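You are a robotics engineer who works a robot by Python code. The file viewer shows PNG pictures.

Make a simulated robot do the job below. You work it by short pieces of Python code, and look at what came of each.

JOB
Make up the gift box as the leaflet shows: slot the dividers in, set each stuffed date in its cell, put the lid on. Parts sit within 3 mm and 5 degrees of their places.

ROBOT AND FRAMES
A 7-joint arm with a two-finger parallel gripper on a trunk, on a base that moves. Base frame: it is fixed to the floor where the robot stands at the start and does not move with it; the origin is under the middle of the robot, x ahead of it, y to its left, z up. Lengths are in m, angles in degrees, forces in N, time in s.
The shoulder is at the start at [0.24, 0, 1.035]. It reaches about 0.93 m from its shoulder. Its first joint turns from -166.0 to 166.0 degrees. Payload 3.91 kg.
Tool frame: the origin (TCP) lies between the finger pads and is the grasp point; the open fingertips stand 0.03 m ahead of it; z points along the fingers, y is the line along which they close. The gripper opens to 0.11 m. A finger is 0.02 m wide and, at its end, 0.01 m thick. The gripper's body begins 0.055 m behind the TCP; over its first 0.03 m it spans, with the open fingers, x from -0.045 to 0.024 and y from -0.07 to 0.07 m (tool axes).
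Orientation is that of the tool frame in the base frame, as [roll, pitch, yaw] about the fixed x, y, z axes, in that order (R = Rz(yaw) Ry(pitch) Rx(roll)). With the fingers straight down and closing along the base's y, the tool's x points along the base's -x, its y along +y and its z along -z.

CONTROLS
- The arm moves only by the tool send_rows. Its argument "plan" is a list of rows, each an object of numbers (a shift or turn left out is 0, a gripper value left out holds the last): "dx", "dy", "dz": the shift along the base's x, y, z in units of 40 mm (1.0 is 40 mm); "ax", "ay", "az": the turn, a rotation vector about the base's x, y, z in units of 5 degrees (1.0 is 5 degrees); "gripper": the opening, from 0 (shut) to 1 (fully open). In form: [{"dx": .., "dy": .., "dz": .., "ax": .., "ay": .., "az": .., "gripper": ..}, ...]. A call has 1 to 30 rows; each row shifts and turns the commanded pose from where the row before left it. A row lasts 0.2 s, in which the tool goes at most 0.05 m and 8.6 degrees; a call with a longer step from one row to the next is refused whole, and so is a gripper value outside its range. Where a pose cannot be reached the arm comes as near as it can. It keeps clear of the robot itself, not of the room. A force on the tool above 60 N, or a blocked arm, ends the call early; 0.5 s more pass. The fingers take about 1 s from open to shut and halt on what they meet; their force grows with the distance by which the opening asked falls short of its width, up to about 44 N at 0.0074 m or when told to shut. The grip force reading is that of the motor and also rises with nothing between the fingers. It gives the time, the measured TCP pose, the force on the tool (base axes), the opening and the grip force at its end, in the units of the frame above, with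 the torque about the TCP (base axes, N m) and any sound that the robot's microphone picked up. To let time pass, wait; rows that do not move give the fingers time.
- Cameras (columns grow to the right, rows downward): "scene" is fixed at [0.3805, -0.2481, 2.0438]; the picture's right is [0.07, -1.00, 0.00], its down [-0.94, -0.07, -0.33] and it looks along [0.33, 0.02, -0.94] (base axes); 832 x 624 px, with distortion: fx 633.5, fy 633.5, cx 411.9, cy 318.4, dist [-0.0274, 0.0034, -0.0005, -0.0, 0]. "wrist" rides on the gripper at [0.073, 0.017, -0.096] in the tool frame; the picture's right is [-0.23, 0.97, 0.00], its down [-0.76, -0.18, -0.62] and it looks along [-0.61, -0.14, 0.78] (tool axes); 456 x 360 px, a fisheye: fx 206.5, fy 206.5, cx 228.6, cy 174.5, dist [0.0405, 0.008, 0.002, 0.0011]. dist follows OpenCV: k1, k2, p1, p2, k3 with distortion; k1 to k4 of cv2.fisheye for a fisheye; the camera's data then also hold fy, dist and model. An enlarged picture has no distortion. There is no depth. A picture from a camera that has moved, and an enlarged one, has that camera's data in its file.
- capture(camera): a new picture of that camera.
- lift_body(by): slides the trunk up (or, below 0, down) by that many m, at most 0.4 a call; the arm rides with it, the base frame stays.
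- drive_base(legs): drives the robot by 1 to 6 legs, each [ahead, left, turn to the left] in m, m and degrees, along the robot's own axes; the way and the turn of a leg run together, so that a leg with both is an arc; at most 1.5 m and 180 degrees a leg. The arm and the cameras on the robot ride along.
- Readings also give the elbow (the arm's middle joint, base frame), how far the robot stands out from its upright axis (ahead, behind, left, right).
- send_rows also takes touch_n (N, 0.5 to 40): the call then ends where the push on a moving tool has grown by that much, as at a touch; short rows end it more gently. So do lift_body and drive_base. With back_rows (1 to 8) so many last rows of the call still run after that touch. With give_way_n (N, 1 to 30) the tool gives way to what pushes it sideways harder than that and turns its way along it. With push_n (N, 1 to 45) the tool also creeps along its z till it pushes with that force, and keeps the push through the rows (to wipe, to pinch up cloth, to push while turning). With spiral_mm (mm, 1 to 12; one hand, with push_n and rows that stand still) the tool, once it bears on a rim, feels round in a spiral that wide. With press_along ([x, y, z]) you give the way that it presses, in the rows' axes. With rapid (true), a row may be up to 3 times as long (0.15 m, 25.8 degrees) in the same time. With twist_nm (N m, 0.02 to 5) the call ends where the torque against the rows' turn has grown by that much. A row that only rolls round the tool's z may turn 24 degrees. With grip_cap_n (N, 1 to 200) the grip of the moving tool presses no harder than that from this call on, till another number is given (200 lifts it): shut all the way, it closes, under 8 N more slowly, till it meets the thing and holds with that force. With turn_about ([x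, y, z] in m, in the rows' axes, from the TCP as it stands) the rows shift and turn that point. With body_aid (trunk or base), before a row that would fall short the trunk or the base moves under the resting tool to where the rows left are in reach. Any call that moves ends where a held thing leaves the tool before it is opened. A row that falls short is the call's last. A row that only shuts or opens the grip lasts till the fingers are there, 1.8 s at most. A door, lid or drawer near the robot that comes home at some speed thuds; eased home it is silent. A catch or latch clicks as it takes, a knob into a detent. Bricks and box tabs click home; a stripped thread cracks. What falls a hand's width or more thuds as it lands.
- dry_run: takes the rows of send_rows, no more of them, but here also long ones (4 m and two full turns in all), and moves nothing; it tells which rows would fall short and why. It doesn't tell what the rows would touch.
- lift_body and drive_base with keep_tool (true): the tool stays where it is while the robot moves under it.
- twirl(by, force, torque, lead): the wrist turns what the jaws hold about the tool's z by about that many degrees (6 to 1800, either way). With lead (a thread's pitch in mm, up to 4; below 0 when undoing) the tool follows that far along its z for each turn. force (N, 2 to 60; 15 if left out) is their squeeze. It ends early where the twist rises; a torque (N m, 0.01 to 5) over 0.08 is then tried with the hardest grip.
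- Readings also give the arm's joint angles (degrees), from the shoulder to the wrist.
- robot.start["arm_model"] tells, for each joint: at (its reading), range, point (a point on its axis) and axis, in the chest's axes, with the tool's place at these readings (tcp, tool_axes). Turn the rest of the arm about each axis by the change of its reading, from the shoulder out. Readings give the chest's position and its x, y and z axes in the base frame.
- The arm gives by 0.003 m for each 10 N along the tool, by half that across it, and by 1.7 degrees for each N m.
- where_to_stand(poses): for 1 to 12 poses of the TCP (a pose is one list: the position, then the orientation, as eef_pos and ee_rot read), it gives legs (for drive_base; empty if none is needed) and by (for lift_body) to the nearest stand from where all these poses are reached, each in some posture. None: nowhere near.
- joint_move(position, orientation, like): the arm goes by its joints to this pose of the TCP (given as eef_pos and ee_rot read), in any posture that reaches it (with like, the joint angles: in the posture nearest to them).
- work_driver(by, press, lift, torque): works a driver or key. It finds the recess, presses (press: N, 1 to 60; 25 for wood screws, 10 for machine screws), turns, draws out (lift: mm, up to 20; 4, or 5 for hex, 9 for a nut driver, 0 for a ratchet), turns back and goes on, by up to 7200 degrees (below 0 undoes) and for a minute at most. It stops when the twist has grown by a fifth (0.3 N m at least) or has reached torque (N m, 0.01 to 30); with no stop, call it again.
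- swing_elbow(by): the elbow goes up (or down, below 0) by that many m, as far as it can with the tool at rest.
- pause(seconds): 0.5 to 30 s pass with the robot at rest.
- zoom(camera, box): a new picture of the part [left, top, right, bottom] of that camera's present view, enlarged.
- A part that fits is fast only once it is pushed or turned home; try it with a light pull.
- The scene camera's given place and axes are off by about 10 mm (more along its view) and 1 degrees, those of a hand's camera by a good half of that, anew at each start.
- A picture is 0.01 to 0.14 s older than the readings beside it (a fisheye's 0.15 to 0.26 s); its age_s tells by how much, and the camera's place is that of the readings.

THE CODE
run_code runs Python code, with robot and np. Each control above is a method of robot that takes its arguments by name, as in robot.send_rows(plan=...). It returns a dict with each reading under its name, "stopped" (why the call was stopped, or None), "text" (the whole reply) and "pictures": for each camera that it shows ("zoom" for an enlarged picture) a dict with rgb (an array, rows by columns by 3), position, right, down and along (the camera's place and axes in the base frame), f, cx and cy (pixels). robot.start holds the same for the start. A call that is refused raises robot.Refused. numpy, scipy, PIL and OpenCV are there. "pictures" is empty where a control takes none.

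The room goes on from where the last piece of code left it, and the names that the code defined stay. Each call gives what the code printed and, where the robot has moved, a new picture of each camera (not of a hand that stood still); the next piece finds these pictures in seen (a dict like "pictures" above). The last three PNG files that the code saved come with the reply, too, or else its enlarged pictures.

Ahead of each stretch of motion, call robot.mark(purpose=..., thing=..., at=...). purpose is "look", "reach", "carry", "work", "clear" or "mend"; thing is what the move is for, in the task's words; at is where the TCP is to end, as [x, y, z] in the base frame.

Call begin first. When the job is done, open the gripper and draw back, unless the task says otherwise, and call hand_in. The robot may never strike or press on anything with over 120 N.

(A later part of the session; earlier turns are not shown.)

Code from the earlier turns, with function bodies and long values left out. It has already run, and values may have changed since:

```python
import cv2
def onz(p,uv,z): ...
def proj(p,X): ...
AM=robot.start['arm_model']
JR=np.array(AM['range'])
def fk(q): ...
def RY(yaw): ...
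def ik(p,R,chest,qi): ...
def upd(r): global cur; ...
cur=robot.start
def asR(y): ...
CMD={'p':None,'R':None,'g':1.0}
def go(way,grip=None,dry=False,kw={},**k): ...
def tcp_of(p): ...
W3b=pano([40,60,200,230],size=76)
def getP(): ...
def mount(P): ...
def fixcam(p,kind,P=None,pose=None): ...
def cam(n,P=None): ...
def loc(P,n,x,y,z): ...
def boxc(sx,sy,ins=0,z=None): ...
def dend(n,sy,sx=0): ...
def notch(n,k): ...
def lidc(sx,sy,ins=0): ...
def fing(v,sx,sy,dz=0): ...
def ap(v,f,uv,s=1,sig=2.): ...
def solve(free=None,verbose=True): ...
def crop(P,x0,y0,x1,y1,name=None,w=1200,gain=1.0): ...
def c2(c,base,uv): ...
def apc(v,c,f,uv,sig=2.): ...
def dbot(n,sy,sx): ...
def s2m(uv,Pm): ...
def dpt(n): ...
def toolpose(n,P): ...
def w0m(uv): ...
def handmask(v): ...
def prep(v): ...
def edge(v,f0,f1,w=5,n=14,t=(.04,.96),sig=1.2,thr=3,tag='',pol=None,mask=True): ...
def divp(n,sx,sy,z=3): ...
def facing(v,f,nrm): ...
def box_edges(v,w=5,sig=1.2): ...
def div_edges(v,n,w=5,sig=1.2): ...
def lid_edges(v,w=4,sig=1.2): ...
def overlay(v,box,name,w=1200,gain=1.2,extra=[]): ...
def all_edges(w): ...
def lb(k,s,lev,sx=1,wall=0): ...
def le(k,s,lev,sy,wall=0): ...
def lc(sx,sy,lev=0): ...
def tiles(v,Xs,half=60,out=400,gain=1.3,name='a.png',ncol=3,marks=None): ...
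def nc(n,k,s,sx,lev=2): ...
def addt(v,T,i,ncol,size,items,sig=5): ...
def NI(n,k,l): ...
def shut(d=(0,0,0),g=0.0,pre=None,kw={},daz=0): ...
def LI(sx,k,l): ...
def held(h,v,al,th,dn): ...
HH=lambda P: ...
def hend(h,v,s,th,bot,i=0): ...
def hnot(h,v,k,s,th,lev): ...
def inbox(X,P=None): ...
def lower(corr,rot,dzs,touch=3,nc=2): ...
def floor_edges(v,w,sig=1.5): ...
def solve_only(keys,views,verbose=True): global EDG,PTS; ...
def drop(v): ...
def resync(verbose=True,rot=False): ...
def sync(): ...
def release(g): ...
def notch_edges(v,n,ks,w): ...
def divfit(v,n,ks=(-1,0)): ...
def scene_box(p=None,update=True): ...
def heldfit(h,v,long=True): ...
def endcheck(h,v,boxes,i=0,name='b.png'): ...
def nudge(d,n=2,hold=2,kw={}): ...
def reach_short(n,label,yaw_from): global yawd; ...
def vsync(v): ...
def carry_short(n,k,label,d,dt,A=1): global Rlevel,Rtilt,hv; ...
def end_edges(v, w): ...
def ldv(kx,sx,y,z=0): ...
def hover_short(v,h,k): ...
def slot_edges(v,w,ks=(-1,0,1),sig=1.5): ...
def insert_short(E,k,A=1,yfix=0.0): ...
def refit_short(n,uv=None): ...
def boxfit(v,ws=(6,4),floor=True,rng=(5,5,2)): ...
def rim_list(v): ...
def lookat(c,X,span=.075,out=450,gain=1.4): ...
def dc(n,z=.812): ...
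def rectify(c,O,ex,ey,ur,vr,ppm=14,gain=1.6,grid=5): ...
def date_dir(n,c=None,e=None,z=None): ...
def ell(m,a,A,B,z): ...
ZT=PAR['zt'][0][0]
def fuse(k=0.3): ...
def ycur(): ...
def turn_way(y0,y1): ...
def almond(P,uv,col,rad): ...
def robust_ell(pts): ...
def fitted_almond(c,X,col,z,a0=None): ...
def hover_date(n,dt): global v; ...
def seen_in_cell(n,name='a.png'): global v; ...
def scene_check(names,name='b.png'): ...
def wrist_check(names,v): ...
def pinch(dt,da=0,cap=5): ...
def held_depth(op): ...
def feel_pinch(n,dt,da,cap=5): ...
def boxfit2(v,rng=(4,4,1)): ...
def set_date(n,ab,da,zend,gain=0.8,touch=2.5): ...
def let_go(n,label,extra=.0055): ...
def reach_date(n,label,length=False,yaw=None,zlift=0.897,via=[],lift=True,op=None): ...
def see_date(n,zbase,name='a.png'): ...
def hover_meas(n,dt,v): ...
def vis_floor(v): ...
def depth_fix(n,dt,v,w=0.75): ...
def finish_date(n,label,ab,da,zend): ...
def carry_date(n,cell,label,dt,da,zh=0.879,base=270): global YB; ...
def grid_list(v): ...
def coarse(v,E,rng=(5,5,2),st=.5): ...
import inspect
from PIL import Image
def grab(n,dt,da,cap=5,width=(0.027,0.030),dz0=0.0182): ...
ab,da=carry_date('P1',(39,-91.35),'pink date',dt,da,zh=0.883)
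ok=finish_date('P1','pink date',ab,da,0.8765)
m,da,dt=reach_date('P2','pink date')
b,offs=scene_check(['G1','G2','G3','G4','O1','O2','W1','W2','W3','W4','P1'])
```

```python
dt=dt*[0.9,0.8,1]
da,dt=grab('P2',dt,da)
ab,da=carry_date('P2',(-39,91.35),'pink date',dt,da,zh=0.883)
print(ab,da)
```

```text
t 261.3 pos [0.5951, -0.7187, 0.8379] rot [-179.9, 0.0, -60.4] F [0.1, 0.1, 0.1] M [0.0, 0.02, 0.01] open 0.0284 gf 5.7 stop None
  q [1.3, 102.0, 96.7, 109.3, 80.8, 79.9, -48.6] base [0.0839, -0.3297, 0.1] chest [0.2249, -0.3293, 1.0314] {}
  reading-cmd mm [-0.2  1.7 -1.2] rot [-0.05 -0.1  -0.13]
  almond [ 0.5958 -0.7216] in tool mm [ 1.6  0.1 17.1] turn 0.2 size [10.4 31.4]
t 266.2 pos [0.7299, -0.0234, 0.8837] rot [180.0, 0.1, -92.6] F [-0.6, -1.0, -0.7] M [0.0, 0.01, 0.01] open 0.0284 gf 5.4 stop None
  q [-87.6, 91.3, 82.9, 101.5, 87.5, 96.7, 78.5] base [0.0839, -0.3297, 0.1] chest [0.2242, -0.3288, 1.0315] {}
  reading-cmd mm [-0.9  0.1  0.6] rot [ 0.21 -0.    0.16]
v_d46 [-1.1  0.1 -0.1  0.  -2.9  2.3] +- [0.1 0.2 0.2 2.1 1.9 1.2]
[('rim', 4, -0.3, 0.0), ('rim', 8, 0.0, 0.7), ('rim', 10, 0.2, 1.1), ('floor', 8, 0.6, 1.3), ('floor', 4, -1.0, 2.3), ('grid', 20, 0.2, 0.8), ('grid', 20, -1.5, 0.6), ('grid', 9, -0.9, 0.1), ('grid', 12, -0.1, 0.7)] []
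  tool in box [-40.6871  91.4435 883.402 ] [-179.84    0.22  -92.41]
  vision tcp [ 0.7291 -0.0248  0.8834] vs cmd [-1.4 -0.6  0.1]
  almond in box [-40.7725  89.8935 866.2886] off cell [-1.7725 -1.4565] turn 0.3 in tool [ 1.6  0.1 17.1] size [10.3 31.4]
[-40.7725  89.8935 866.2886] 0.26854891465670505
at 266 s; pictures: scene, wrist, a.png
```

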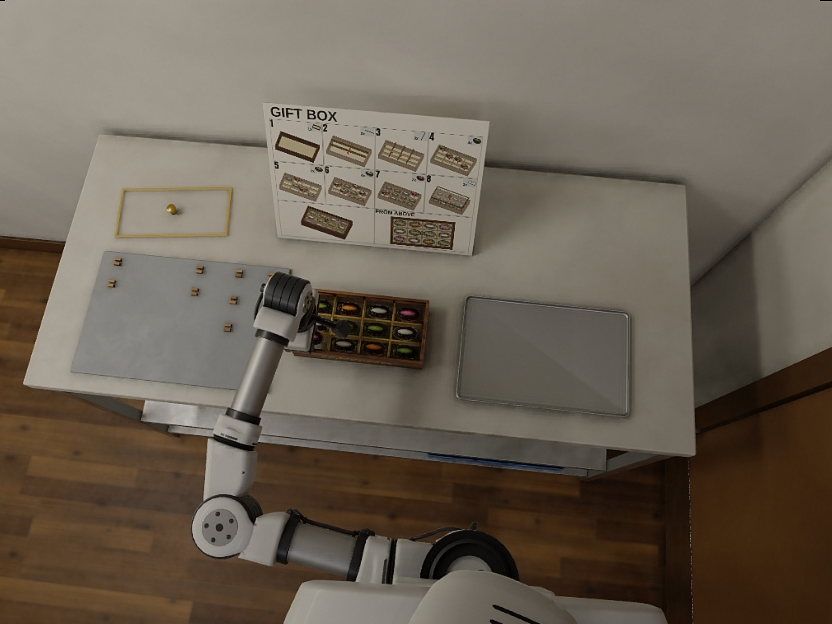

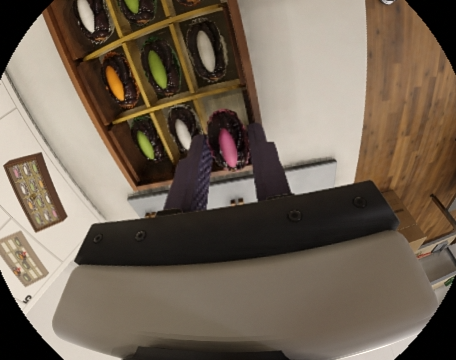

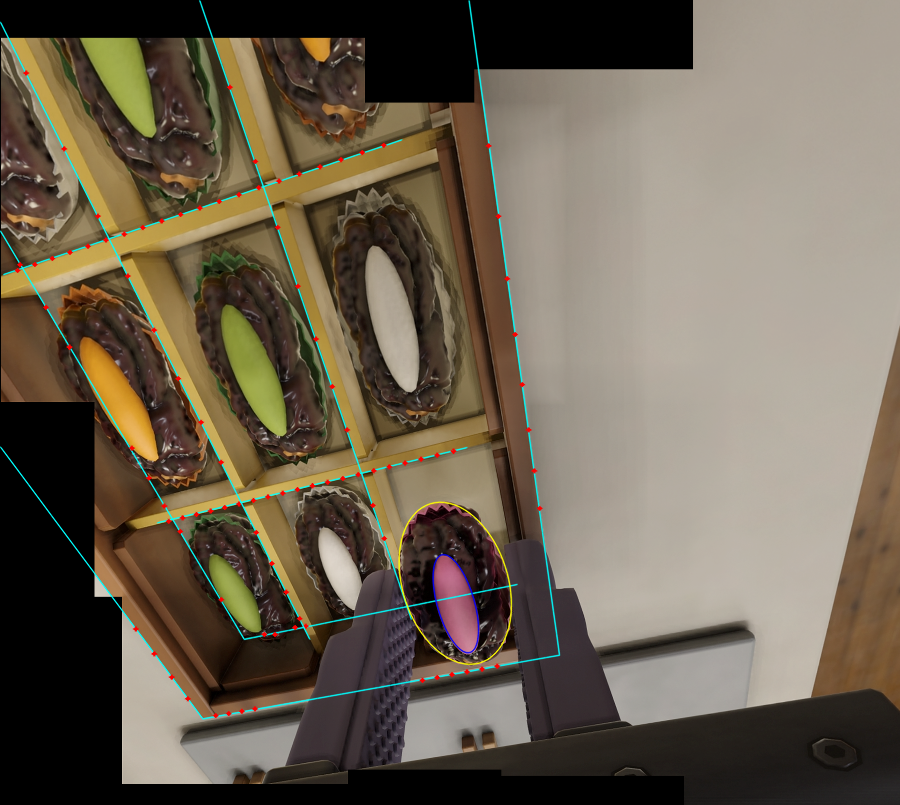

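```python
ok=finish_date('P2','pink date',ab,da,0.8763);print(ok)
```

```text
t 267.4 pos [0.73, -0.0246, 0.8756] rot [180.0, 0.0, -92.6] F [0.5, -0.6, 0.6] M [0.02, 0.01, -0.01] open 0.0284 gf 6.3 stop None
  q [-87.4, 90.8, 83.6, 101.3, 88.1, 96.2, 78.5] base [0.0839, -0.3297, 0.1] chest [0.2242, -0.3288, 1.0314] {}
  reading-cmd mm [ 0.8  0.7 -0.3] rot [0.09 0.11 0.17]
v_d47 [-1.2 -0.8  0.1  0.1  2.3  1.2] +- [0.1 0.2 0.2 2.1 1.9 1.2]
[('rim', 4, -0.4, 0.0), ('rim', 8, 0.0, 0.2), ('rim', 11, 0.5, 1.3), ('floor', 8, 0.8, 1.6), ('grid', 19, 0.5, 0.5), ('grid', 20, -2.7, 0.3), ('grid', 9, -0.6, 0.4), ('grid', 12, 0.2, 0.6)] []
  tool in box [-38.2638  91.9254 876.5291] [179.75   0.08 -92.47]
  vision tcp [ 0.7316 -0.0244  0.8765] vs cmd [0.6 0.1 0.3]
  almond in box [-38.4722  90.3418 859.4203] off cell [ 0.5278 -1.0082] turn 0.2 in tool [ 1.6  0.1 17.1] size [10.3 31.3]
err [ 0.5278 -0.1082] Fz 0.6
t 269.3 pos [0.7314, -0.023, 0.8775] rot [180.0, 0.0, -92.6] F [-0.3, -0.1, 0.6] M [-0.02, 0.03, -0.02] open 0.0336 gf 0.0 stop None
  q [-87.4, 90.8, 83.6, 101.2, 88.1, 96.2, 78.6] base [0.0839, -0.3297, 0.1] chest [0.2242, -0.3288, 1.0314] {}
v_d48 [-0.9 -0.4 -0.1 -1.6  5.1 -0.4] +- [0.1 0.2 0.2 2.1 1.8 1.2]
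[('rim', 4, -0.3, 0.0), ('rim', 8, 0.2, 0.2), ('rim', 11, 0.4, 1.9), ('floor', 7, 1.2, 1.4), ('floor', 3, 1.1, 1.8), ('grid', 19, 0.9, 0.2), ('grid', 20, -2.4, 0.7), ('grid', 9, -0.8, 0.7), ('grid', 12, 0.0, 0.9)] []
  tool in box [-38.2304  92.5737 876.5535] [179.75   0.02 -92.57]
  vision tcp [ 0.7317 -0.0238  0.8766] vs cmd [0.1 0.6 0. ]
  almond in box [-38.7504  91.2902 830.3437] off cell [ 0.2496 -0.0598] turn 0.2 in tool [ 1.3  0.3 46.2] size [10.3 30.9]
True
at 269 s; pictures: scene, wrist, a.png
```

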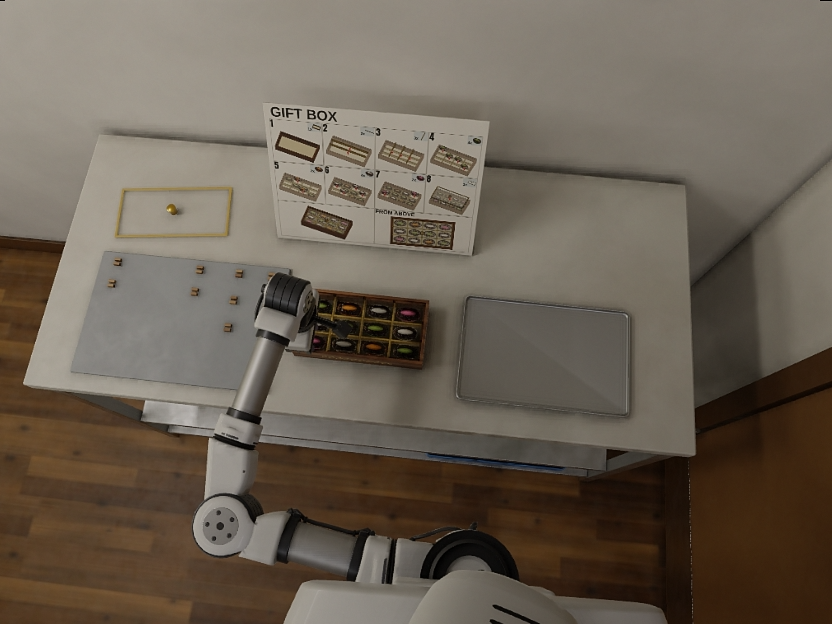

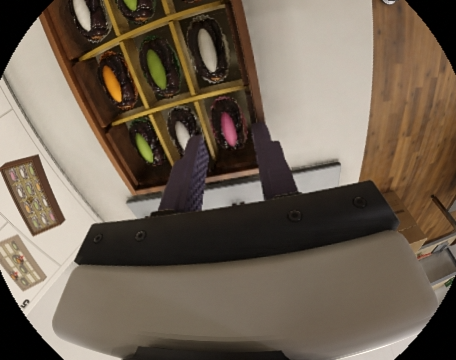

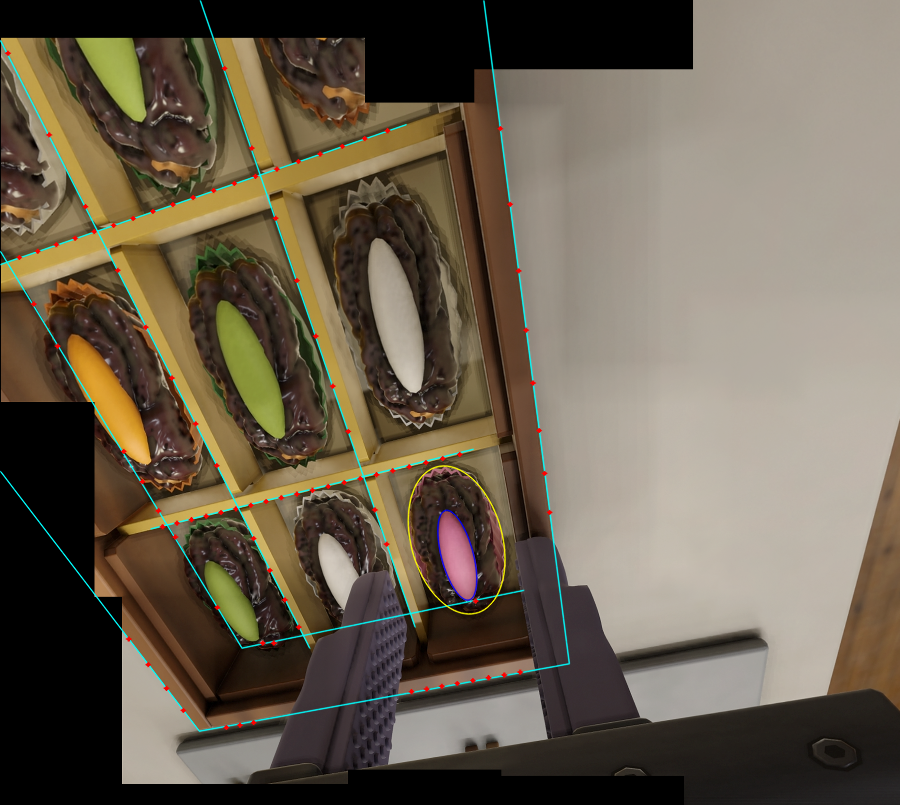

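```python
z=robot.zoom(camera='scene',box=[105,165,245,260])['pictures']['zoom'];zl=fixcam(z,'s')
Image.fromarray(z['rgb']).save('a.png')
z2=robot.zoom(camera='scene',box=[400,165,490,235])['pictures']['zoom'];Image.fromarray(z2['rgb']).save('b.png')
print(type(W3b), list(W3b.keys()) if isinstance(W3b,dict) else None)
P=getP();print({k:(np.round(P[k],4)) for k in P if not k.startswith('v_')})
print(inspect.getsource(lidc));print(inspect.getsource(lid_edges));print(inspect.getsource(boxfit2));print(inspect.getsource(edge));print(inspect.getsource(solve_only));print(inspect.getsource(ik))
print(robot.where_to_stand(poses=[[1.0133,0.3225,0.84,180,0,184.3],[1.0133,0.3225,0.90,180,0,184.3],[0.7658,-0.1179,0.87,180,0,177.5]]))
```

```text
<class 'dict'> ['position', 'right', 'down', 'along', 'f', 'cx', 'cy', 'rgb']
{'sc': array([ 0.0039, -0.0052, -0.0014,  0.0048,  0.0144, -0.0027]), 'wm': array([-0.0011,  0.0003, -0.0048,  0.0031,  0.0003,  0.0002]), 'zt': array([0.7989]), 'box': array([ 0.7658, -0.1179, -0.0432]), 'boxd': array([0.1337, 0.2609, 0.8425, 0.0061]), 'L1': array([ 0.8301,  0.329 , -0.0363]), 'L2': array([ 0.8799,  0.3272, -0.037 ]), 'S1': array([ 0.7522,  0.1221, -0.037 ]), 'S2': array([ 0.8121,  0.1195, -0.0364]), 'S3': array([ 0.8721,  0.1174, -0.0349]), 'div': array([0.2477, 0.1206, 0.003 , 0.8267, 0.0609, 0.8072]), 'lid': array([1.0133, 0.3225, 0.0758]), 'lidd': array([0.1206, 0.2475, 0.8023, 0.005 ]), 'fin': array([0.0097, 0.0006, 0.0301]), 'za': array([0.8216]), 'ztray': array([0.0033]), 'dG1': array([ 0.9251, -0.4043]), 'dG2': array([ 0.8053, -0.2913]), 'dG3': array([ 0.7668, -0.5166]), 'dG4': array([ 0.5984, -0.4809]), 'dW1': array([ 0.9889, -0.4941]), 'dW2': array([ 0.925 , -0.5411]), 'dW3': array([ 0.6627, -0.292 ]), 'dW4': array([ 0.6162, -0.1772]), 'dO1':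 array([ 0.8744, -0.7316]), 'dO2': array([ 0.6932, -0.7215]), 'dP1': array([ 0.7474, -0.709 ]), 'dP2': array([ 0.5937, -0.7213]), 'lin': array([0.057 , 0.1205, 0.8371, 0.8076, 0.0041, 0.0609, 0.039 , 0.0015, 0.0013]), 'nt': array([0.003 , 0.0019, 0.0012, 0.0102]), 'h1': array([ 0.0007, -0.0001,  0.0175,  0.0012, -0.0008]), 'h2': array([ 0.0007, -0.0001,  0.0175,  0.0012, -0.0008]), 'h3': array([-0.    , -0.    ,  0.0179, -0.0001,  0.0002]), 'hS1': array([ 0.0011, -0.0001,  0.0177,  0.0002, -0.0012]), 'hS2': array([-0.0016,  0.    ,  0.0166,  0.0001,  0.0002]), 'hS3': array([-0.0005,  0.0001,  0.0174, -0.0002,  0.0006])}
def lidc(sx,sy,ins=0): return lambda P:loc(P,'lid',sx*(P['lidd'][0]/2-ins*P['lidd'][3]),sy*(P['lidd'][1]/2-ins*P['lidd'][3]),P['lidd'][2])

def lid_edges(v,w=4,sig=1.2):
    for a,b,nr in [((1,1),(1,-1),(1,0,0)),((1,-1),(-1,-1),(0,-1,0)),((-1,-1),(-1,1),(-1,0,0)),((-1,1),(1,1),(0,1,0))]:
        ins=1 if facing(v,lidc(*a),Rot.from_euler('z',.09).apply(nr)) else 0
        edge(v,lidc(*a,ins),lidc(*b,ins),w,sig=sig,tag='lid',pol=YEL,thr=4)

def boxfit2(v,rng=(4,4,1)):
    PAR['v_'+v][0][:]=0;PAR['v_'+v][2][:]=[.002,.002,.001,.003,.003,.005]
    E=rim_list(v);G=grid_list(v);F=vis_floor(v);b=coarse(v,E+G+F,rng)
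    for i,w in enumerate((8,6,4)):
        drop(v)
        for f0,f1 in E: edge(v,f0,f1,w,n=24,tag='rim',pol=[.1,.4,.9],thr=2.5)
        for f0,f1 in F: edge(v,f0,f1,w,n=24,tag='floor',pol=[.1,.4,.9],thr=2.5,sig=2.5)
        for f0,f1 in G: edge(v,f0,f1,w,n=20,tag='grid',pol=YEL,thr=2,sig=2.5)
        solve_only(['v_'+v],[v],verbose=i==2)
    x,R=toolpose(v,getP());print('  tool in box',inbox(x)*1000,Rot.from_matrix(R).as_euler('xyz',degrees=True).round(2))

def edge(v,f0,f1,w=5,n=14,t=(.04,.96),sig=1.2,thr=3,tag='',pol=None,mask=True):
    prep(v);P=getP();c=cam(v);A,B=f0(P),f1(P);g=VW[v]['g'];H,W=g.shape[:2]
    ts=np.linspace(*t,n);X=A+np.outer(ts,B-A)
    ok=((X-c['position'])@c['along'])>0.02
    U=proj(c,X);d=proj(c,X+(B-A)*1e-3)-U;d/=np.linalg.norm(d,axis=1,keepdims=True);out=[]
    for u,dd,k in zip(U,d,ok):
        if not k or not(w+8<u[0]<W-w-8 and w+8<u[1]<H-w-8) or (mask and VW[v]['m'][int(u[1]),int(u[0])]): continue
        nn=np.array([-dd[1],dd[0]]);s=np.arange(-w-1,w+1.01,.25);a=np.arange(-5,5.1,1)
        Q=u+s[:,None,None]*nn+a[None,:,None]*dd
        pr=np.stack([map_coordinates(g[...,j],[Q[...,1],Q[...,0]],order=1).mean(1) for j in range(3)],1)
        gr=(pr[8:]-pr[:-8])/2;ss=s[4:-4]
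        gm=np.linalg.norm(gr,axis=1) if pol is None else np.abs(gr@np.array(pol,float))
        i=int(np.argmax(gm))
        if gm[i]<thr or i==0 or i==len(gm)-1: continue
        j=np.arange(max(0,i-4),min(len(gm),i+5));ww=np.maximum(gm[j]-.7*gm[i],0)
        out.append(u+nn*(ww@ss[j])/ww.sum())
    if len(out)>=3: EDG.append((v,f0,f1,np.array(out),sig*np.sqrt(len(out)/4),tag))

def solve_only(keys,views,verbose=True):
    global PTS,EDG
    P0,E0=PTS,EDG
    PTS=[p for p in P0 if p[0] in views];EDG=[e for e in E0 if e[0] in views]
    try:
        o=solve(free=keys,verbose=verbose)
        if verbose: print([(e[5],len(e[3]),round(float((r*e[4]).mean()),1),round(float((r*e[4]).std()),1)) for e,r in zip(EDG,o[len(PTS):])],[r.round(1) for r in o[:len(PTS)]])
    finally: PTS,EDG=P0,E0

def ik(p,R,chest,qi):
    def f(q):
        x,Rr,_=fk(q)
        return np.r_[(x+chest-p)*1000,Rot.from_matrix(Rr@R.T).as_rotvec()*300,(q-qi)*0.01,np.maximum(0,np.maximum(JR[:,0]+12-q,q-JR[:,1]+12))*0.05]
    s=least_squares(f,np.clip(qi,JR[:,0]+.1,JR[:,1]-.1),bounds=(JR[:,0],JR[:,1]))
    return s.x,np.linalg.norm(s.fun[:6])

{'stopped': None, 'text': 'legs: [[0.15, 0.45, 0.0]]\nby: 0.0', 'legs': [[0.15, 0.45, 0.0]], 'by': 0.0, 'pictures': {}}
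at 269 s; pictures: scene, wrist, a.png, b.png
```

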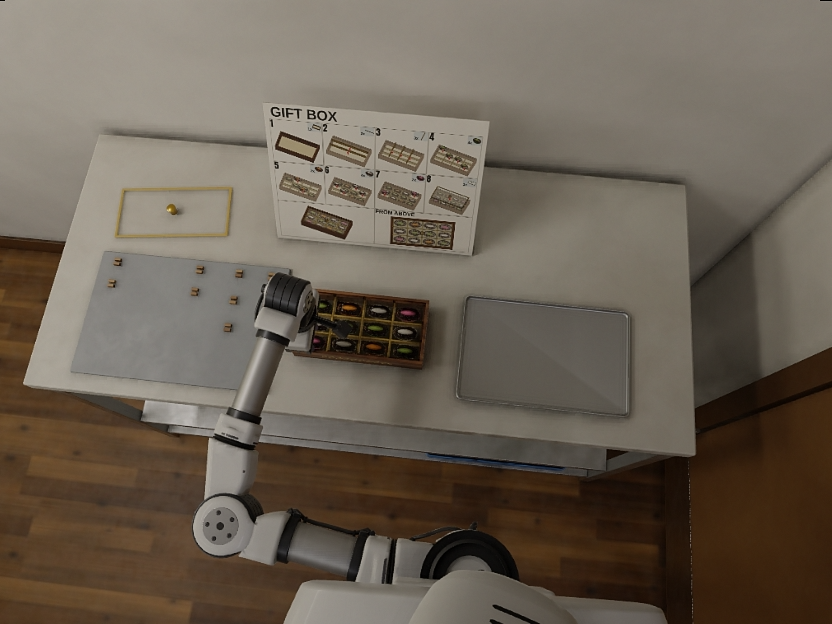

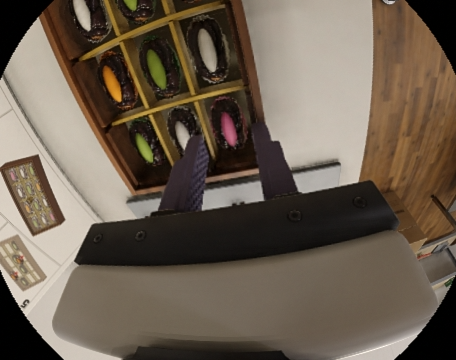

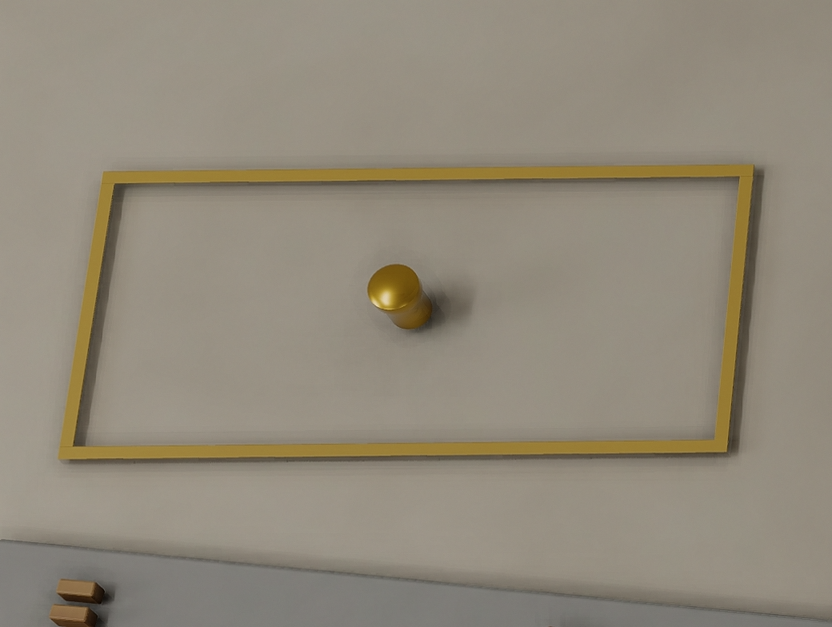

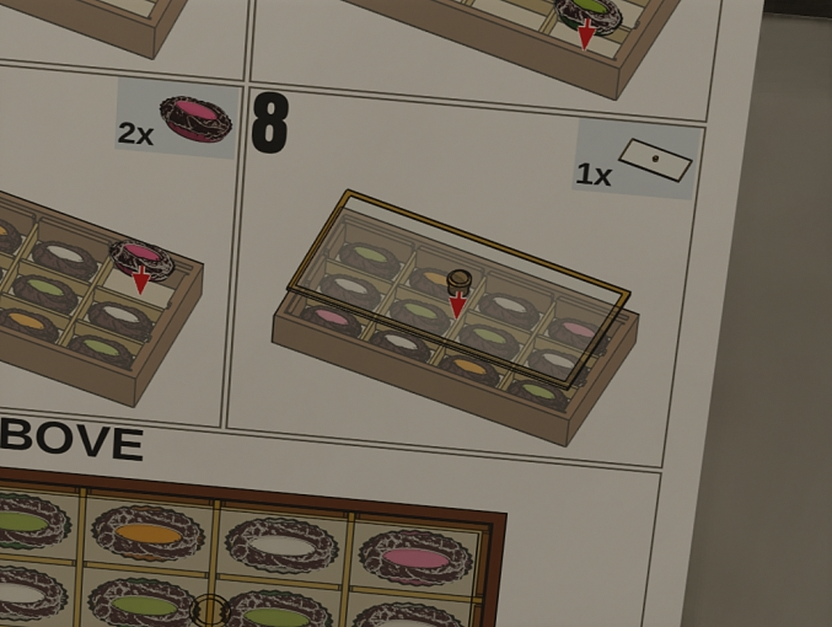

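```python
L=np.array([1.0133,0.3225])
for h in [0.018,0.022,0.026,0.030]:
    print(h,proj(zl,np.r_[L,ZT+h]).round(1))
print(proj(zl,np.r_[L,ZT+.003]).round(1), [proj(zl,lidc(a,b)(P)).round(1) for a,b in[(1,1),(1,-1),(-1,-1),(-1,1)]])
print('dia',np.linalg.norm(np.diff(onz(zl,np.array([[367.5,288],[420.5,286]]),ZT+.024),axis=0))*1000)
S=fixcam(seen['scene'],'s');print(onz(S,np.array([[24,386],[695,456],[101,136],[686,185]],float),ZT));print(onz(S,np.array([[277,238],[473,255]],float),ZT))
print(cur['text'] if 'text' in cur else cur.keys())
chest0=np.array(cur['chest_pos']) if 'chest_pos' in cur else None
print([k for k in cur])
im=z['rgb'][240:350,340:470];Image.fromarray(cv2.resize(im,None,fx=6,fy=6,interpolation=cv2.INTER_CUBIC)).save('a.png')
Image.fromarray(W3b['rgb']).save('b.png');print(W3b['rgb'].shape)
```

```text
0.018 [[395.8 290.5]]
0.022 [[391.8 285.2]]
0.026 [[387.8 280. ]]
0.03 [[383.8 274.7]]
[[410.5 309.8]] [array([[102.4, 170.7]]), array([[753.4, 163.9]]), array([[726.5, 451.6]]), array([[ 57.3, 458.5]])]
dia 19.531597583850417
[[ 0.6053  0.5567  0.7989]
 [ 0.556  -0.7844  0.7989]
 [ 1.1995  0.5323  0.7989]
 [ 1.155  -0.8088  0.7989]]
[[ 0.9655  0.0864  0.7989]
 [ 0.9526 -0.3391  0.7989]]
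time_s: 269.3
eef_pos: [0.7314, -0.023, 0.8775]
ee_rot: [180.0, 0.0, -92.6]
force: [-0.3, -0.1, 0.6]
mean force: [0.03, 0.21, 0.15]
moment: [-0.02, 0.03, -0.02]
opening: 0.0336
grip_force: 0.0
joint angles: [-87.4, 90.8, 83.6, 101.2, 88.1, 96.2, 78.6]
elbow: [0.3779, 0.0286, 1.0401]
joints allow a turn about the tool's z of: [90.0, -250.0]
trunk travel left (down, up): [-0.546, 0.136]
robot x, y, heading: [0.0839, -0.3297, 0.1]
stands out: [0.704, 0.34, 0.415, 0.34]
chest position: [0.2242, -0.3288, 1.0314]
chest axes: [[1.0, 0.0, 0.0], [0.0, 1.0, 0.0], [0.0, 0.0, 1.0]]
['stopped', 'text', 'time_s', 'eef_pos', 'ee_rot', 'force', 'mean force', 'moment', 'opening', 'grip_force', 'joint angles', 'elbow', "joints allow a turn about the tool's z of", 'trunk travel left (down, up)', 'robot x, y, heading', 'stands out', 'chest position', 'chest axes', 'pictures']
(1833, 1660, 3)
at 269 s; pictures: a.png, b.png
```

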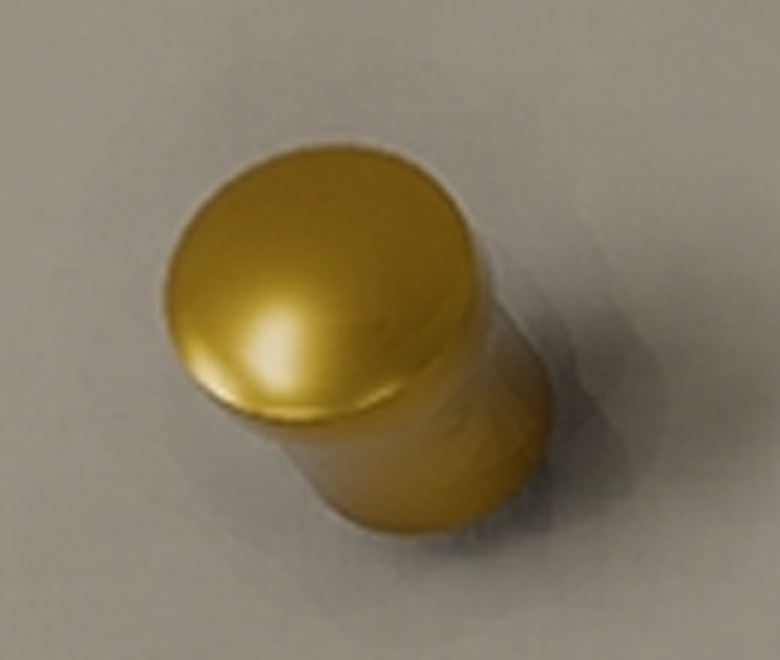

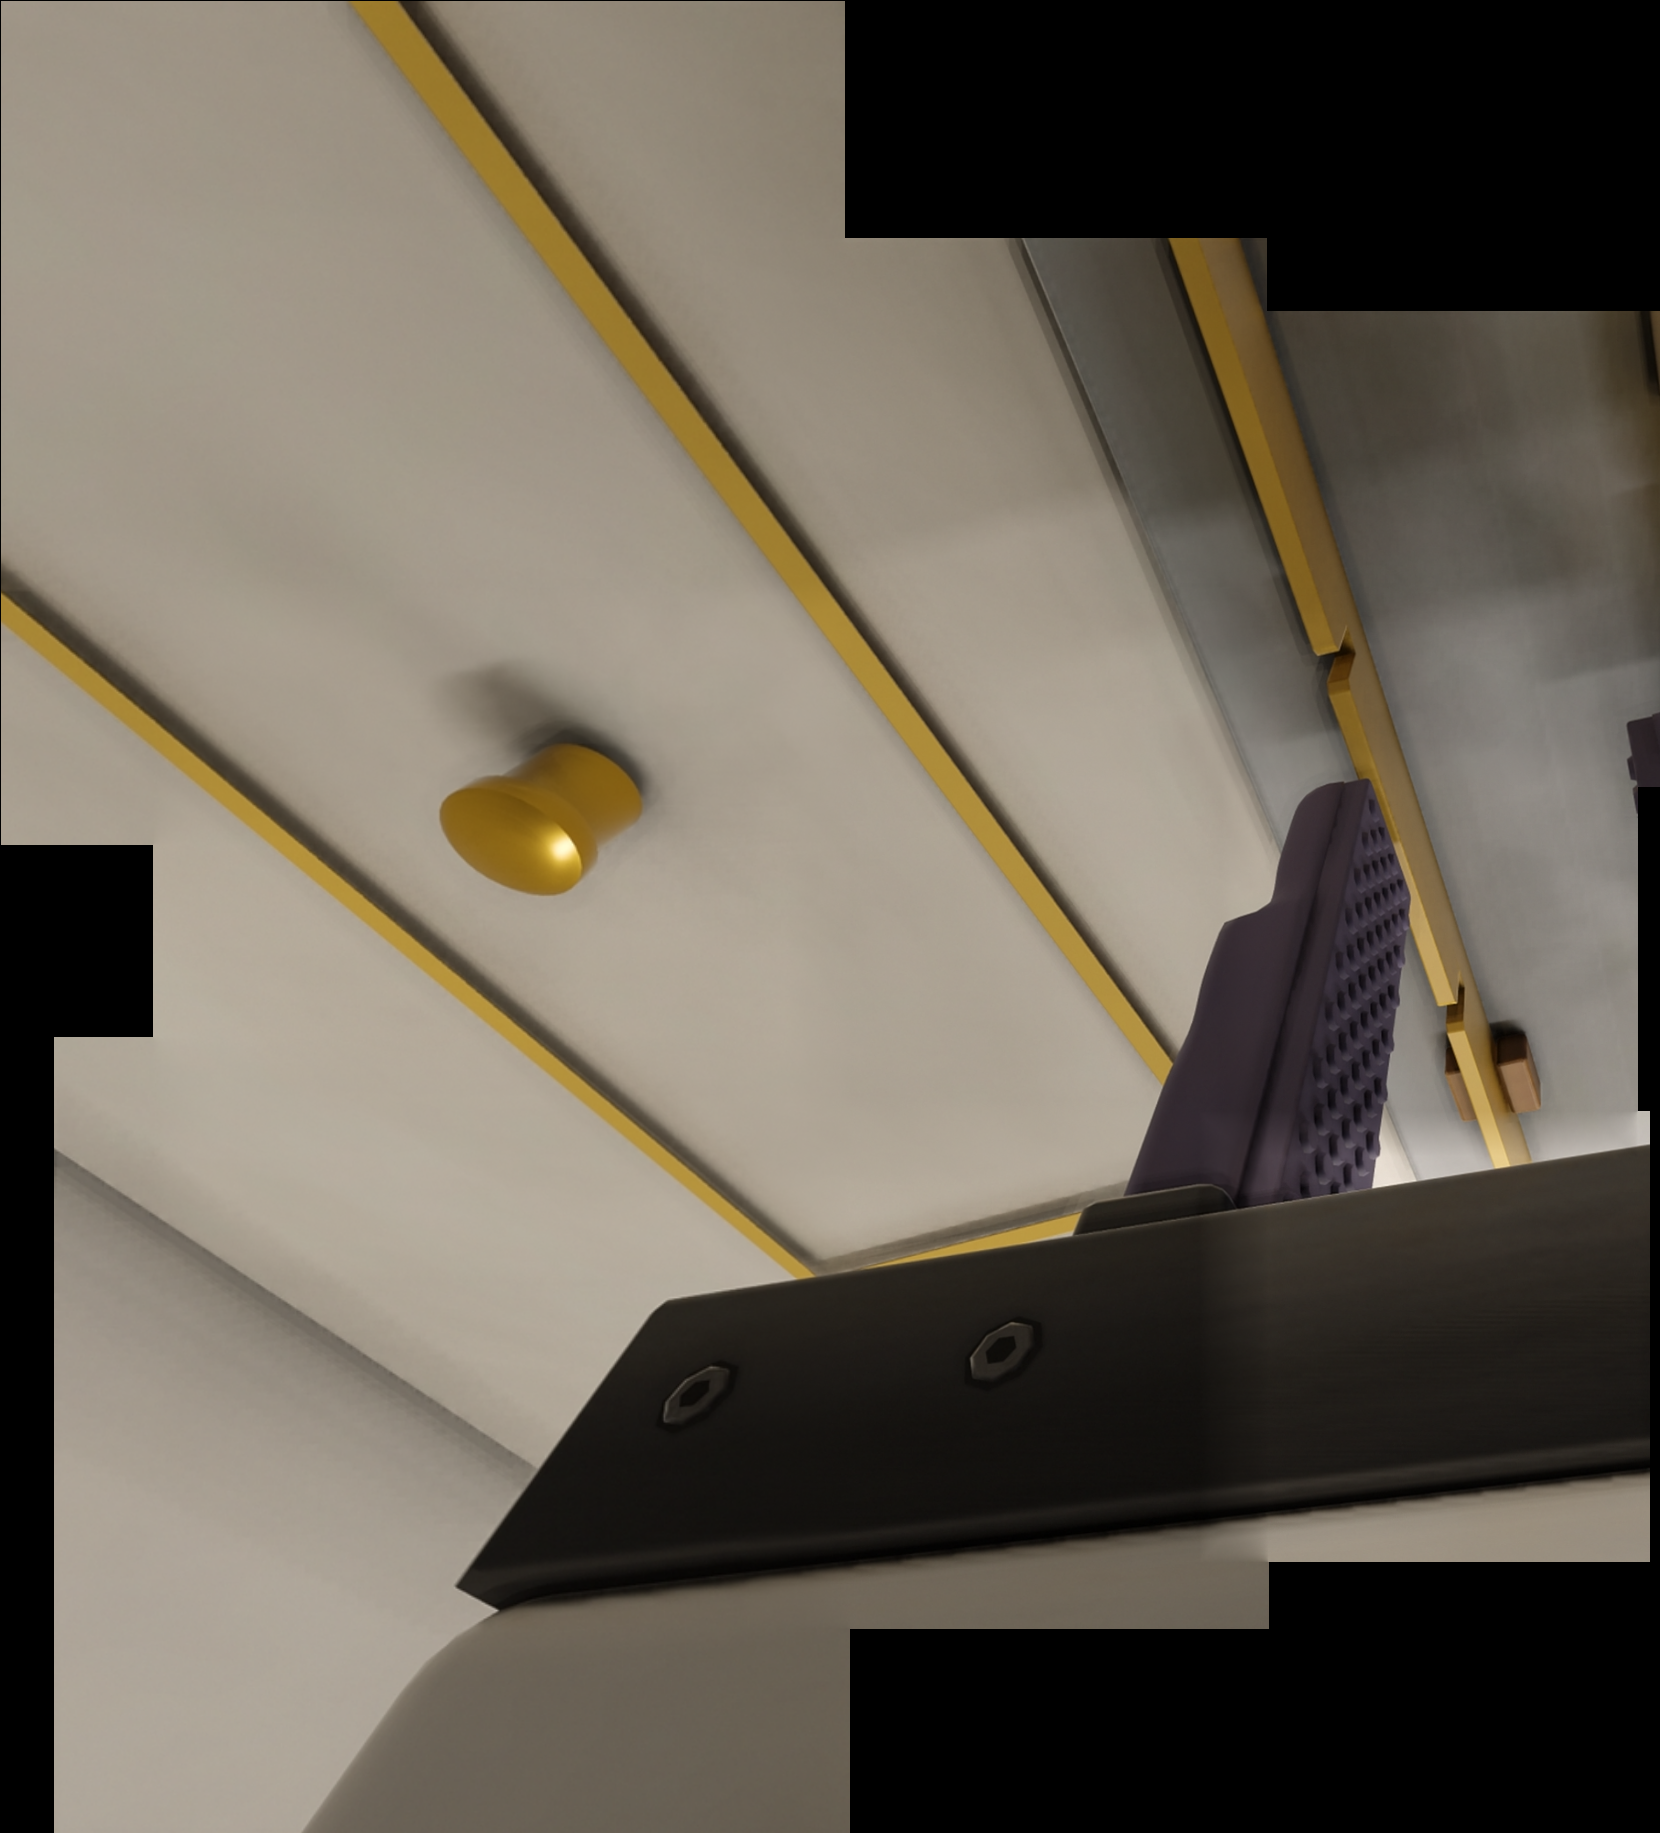

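```python
q0=np.array(cur['joint angles'])
for bx,by in [(0.19,0.11),(0.2,0.06),(0.19,0.16)]:
    ch=np.array([bx+0.1403,by,1.0314]);q=q0.copy()
    st=CMD['p']+[bx-0.0839,by+0.3297,0.05];out=[]
    for A,ya,B,yb in [(st,267.4,np.array([1.0133,.3225,.836]),184.3),(np.array([1.0133,.3225,.9]),184.3,np.array([.7658,-.1179,.88]),177.5)]:
        for s in np.linspace(0,1,12):
            q,e=ik(A+(B-A)*s,asR(ya+(yb-ya)*s).as_matrix(),ch,q)
        out.append((q.round(0).tolist(),round(e,2)))
    print(bx,by,out)
print(JR)
```

```text
0.19 0.11 [([-129.0, 67.0, 116.0, 63.0, 129.0, 76.0, 170.0], np.float64(0.01)), ([-99.0, 73.0, 115.0, 112.0, 119.0, 77.0, 97.0], np.float64(0.0))]
0.2 0.06 [([-133.0, 72.0, 122.0, 63.0, 124.0, 71.0, 172.0], np.float64(13.05)), ([-108.0, 74.0, 115.0, 119.0, 117.0, 75.0, 100.0], np.float64(0.0))]
0.19 0.16 [([-126.0, 64.0, 112.0, 67.0, 133.0, 79.0, 164.0], np.float64(0.0)), ([-90.0, 68.0, 113.0, 106.0, 122.0, 81.0, 94.0], np.float64(0.0))]
[[-164.  164.]
 [ -66.  124.]
 [-147.  147.]
 [   2.  147.]
 [-164.  164.]
 [-115.  115.]
 [-172.  172.]]
at 269 s; pictures: none, as the robot has not moved
```

```python
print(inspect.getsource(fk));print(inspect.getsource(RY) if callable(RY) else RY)
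x,Rr,_=fk(q0);print(x,x+np.array(cur['chest position']),cur['eef_pos']);print(Rr.round(2),asR(267.4).as_matrix().round(2))
print(robot.start['arm_model'])
```

```text
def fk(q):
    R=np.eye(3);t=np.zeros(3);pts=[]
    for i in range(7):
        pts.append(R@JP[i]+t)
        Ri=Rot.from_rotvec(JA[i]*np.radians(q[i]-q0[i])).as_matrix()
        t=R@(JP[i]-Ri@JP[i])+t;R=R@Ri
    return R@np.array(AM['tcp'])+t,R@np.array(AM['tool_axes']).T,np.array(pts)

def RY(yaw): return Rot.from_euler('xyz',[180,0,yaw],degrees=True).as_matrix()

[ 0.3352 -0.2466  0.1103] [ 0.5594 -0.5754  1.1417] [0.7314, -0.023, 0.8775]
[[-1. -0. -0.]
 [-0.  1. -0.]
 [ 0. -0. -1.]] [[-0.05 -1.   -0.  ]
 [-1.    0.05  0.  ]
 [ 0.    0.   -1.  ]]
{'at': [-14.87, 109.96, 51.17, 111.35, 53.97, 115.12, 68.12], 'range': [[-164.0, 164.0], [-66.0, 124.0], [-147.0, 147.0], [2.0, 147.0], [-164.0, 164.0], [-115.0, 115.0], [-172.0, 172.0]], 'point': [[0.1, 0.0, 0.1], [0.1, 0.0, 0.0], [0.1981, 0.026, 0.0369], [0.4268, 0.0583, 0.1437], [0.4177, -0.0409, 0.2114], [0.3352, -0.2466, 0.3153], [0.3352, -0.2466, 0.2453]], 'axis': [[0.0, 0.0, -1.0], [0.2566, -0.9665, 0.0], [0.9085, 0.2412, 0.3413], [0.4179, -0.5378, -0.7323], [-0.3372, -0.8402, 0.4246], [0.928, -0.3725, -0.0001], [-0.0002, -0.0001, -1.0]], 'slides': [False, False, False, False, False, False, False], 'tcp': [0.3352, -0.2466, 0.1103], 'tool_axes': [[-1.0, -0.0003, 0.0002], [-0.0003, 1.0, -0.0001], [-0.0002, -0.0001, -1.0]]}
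at 269 s; pictures: none, as the robot has not moved
```

```python
q0=np.array(AM['at']);qn=np.array(cur['joint angles'])
print(fk(qn)[0]+np.array(cur['chest position']))
for bx,by in [(0.19,0.11),(0.2,0.06),(0.19,0.16)]:
    ch=np.array([bx+0.1403,by,1.0314]);q=qn.copy()
    st=CMD['p']+[bx-0.0839,by+0.3297,0.05];out=[]
    for A,ya,B,yb in [(st,267.4,np.array([1.0133,.3225,.836]),197.3),(np.array([1.0133,.3225,.9]),197.3,np.array([.7658,-.1179,.88]),190.5)]:
        for s in np.linspace(0,1,12):
            q,e=ik(A+(B-A)*s,asR(ya+(yb-ya)*s).as_matrix(),ch,q)
        out.append((q.round(0).tolist(),round(e,2)))
    print(bx,by,out)
```

```text
[ 0.7311 -0.0223  0.875 ]
0.19 0.11 [([-56.0, 89.0, 87.0, 73.0, 92.0, 92.0, 146.0], np.float64(0.0)), ([-27.0, 95.0, 84.0, 122.0, 83.0, 92.0, 74.0], np.float64(0.0))]
0.2 0.06 [([-60.0, 89.0, 87.0, 70.0, 92.0, 92.0, 152.0], np.float64(0.0)), ([-36.0, 95.0, 83.0, 129.0, 82.0, 92.0, 76.0], np.float64(0.0))]
0.19 0.16 [([-54.0, 89.0, 87.0, 78.0, 92.0, 92.0, 139.0], np.float64(0.0)), ([-19.0, 95.0, 85.0, 116.0, 83.0, 92.0, 72.0], np.float64(0.0))]
at 269 s; pictures: none, as the robot has not moved
```

```python
x=CMD['p'].copy()
robot.mark(purpose='clear',thing='pink date',at=[float(x[0]),float(x[1]),0.92])
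go([([x[0],x[1],0.92],CMD['yaw'])],step=0.025)
robot.mark(purpose='reach',thing='lid',at=[1.0133,0.3225,0.836])
r=upd(robot.drive_base(legs=[[0.106,0.46,0.0]]))
print(r['text'])
```

```text
t 270.3 pos [0.7316, -0.0223, 0.9182] rot [180.0, 0.0, -92.6] F [0.1, -0.7, 0.2] M [-0.01, 0.01, 0.01] open 0.0336 gf 0.1 stop None
  q [-86.7, 93.6, 79.5, 99.7, 84.7, 99.8, 78.8] base [0.0839, -0.3297, 0.1] chest [0.2255, -0.3289, 1.0301] {}
  err mm [-0.1  1.5 -1.8] deg [-0.   -0.    0.11]
t 274.5 pos [0.8357, 0.4424, 0.919] rot [-179.9, 0.1, -92.4] F [0.0, 0.2, -0.1] M [0.01, -0.02, -0.03] open 0.0336 gf 0.0 stop None
  q [-86.7, 93.6, 79.5, 99.7, 84.7, 99.8, 78.8] base [0.1904, 0.1349, 0.3] chest [0.329, 0.1332, 1.0298] {}
time_s: 274.5
eef_pos: [0.8357, 0.4424, 0.919]
ee_rot: [-179.9, 0.1, -92.4]
force: [0.0, 0.2, -0.1]
moment: [0.01, -0.02, -0.03]
opening: 0.0336
grip_force: 0.0
joint angles: [-86.7, 93.6, 79.5, 99.7, 84.7, 99.8, 78.8]
elbow: [0.482, 0.4899, 1.0601]
trunk travel left (down, up): [-0.546, 0.137]
robot x, y, heading: [0.1904, 0.1349, 0.3]
stands out: [0.705, 0.34, 0.415, 0.34]
chest position: [0.329, 0.1332, 1.0298]
chest axes: [[1.0, 0.003, 0.0], [-0.003, 1.0, 0.0004], [0.0, -0.0004, 1.0]]
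at 275 s; pictures: scene, wrist
```

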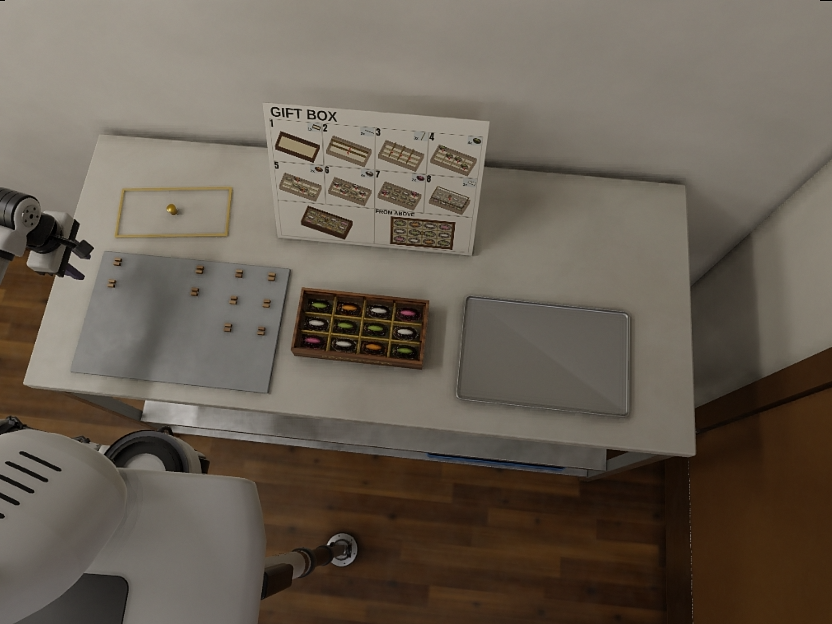

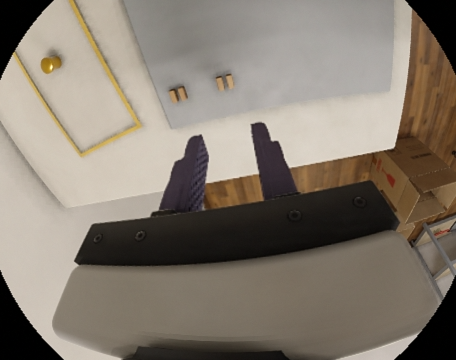

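```python
r=upd(robot.pause(seconds=0.5))
xx,Rw=tcp_of(robot.capture(camera='wrist')['pictures']['wrist']);CMD['p']=(xx+np.array(r['eef_pos']))/2
CMD['yaw']=CMD['yaw']+0.2;CMD['R']=asR(CMD['yaw']);print(CMD['p'],xx,CMD['yaw'],Rw.as_euler('xyz',degrees=True))
b,offs=scene_check(['G1','G2','G3','G4','O1','O2','W1','W2','W3','W4','P1','P2'])
z2=robot.zoom(camera='scene',box=[365,195,475,265])['pictures']['zoom'];Image.fromarray(z2['rgb']).save('a.png')
```

```text
t 275.0 pos [0.8357, 0.4428, 0.9189] rot [-179.9, 0.1, -92.4] F [0.5, -0.2, 0.3] M [0.01, 0.01, -0.01] open 0.0336 gf 0.0 stop None
  q [-86.7, 93.6, 79.5, 99.7, 84.7, 99.8, 78.8] base [0.1904, 0.1351, 0.3] chest [0.3291, 0.1337, 1.0298] {}
[0.8356 0.4432 0.9192] [0.8356 0.4436 0.9195] 267.4927654660895 [179.9014   0.1094 -92.3059]
box [ 766.3 -118.1  -45.6] moved [ 0.5 -0.2 -2.4]
  G1 off cell [-2.  -0.9] turn 0.1 size [10.9 31.3]
  G2 off cell [0.9 1. ] turn -0.1 size [10.8 31.3]
  G3 off cell [-0.3  0.9] turn -0.1 size [10.8 31.3]
  G4 off cell [-0.4 -2.5] turn 0.1 size [10.6 31.2]
  O1 off cell [-0.7 -1.3] turn -1.0 size [10.9 31.4]
  O2 off cell [ 0.6 -0.6] turn -0.3 size [10.7 31.4]
  W1 off cell [ 0.  -1.2] turn -1.1 size [11.  31.4]
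  W2 off cell [ 0.3 -1.3] turn -0.4 size [10.8 31.4]
  W3 off cell [-0.4  1.4] turn 0.3 size [10.9 31.3]
  W4 off cell [-1.3 -1. ] turn -0.2 size [10.9 31.4]
  P1 off cell [1.3 0.2] turn 0.3 size [10.8 31.2]
  P2 off cell [0.3 0.7] turn 0.1 size [10.8 31.4]
at 275 s; pictures: scene, wrist, b.png, a.png
```

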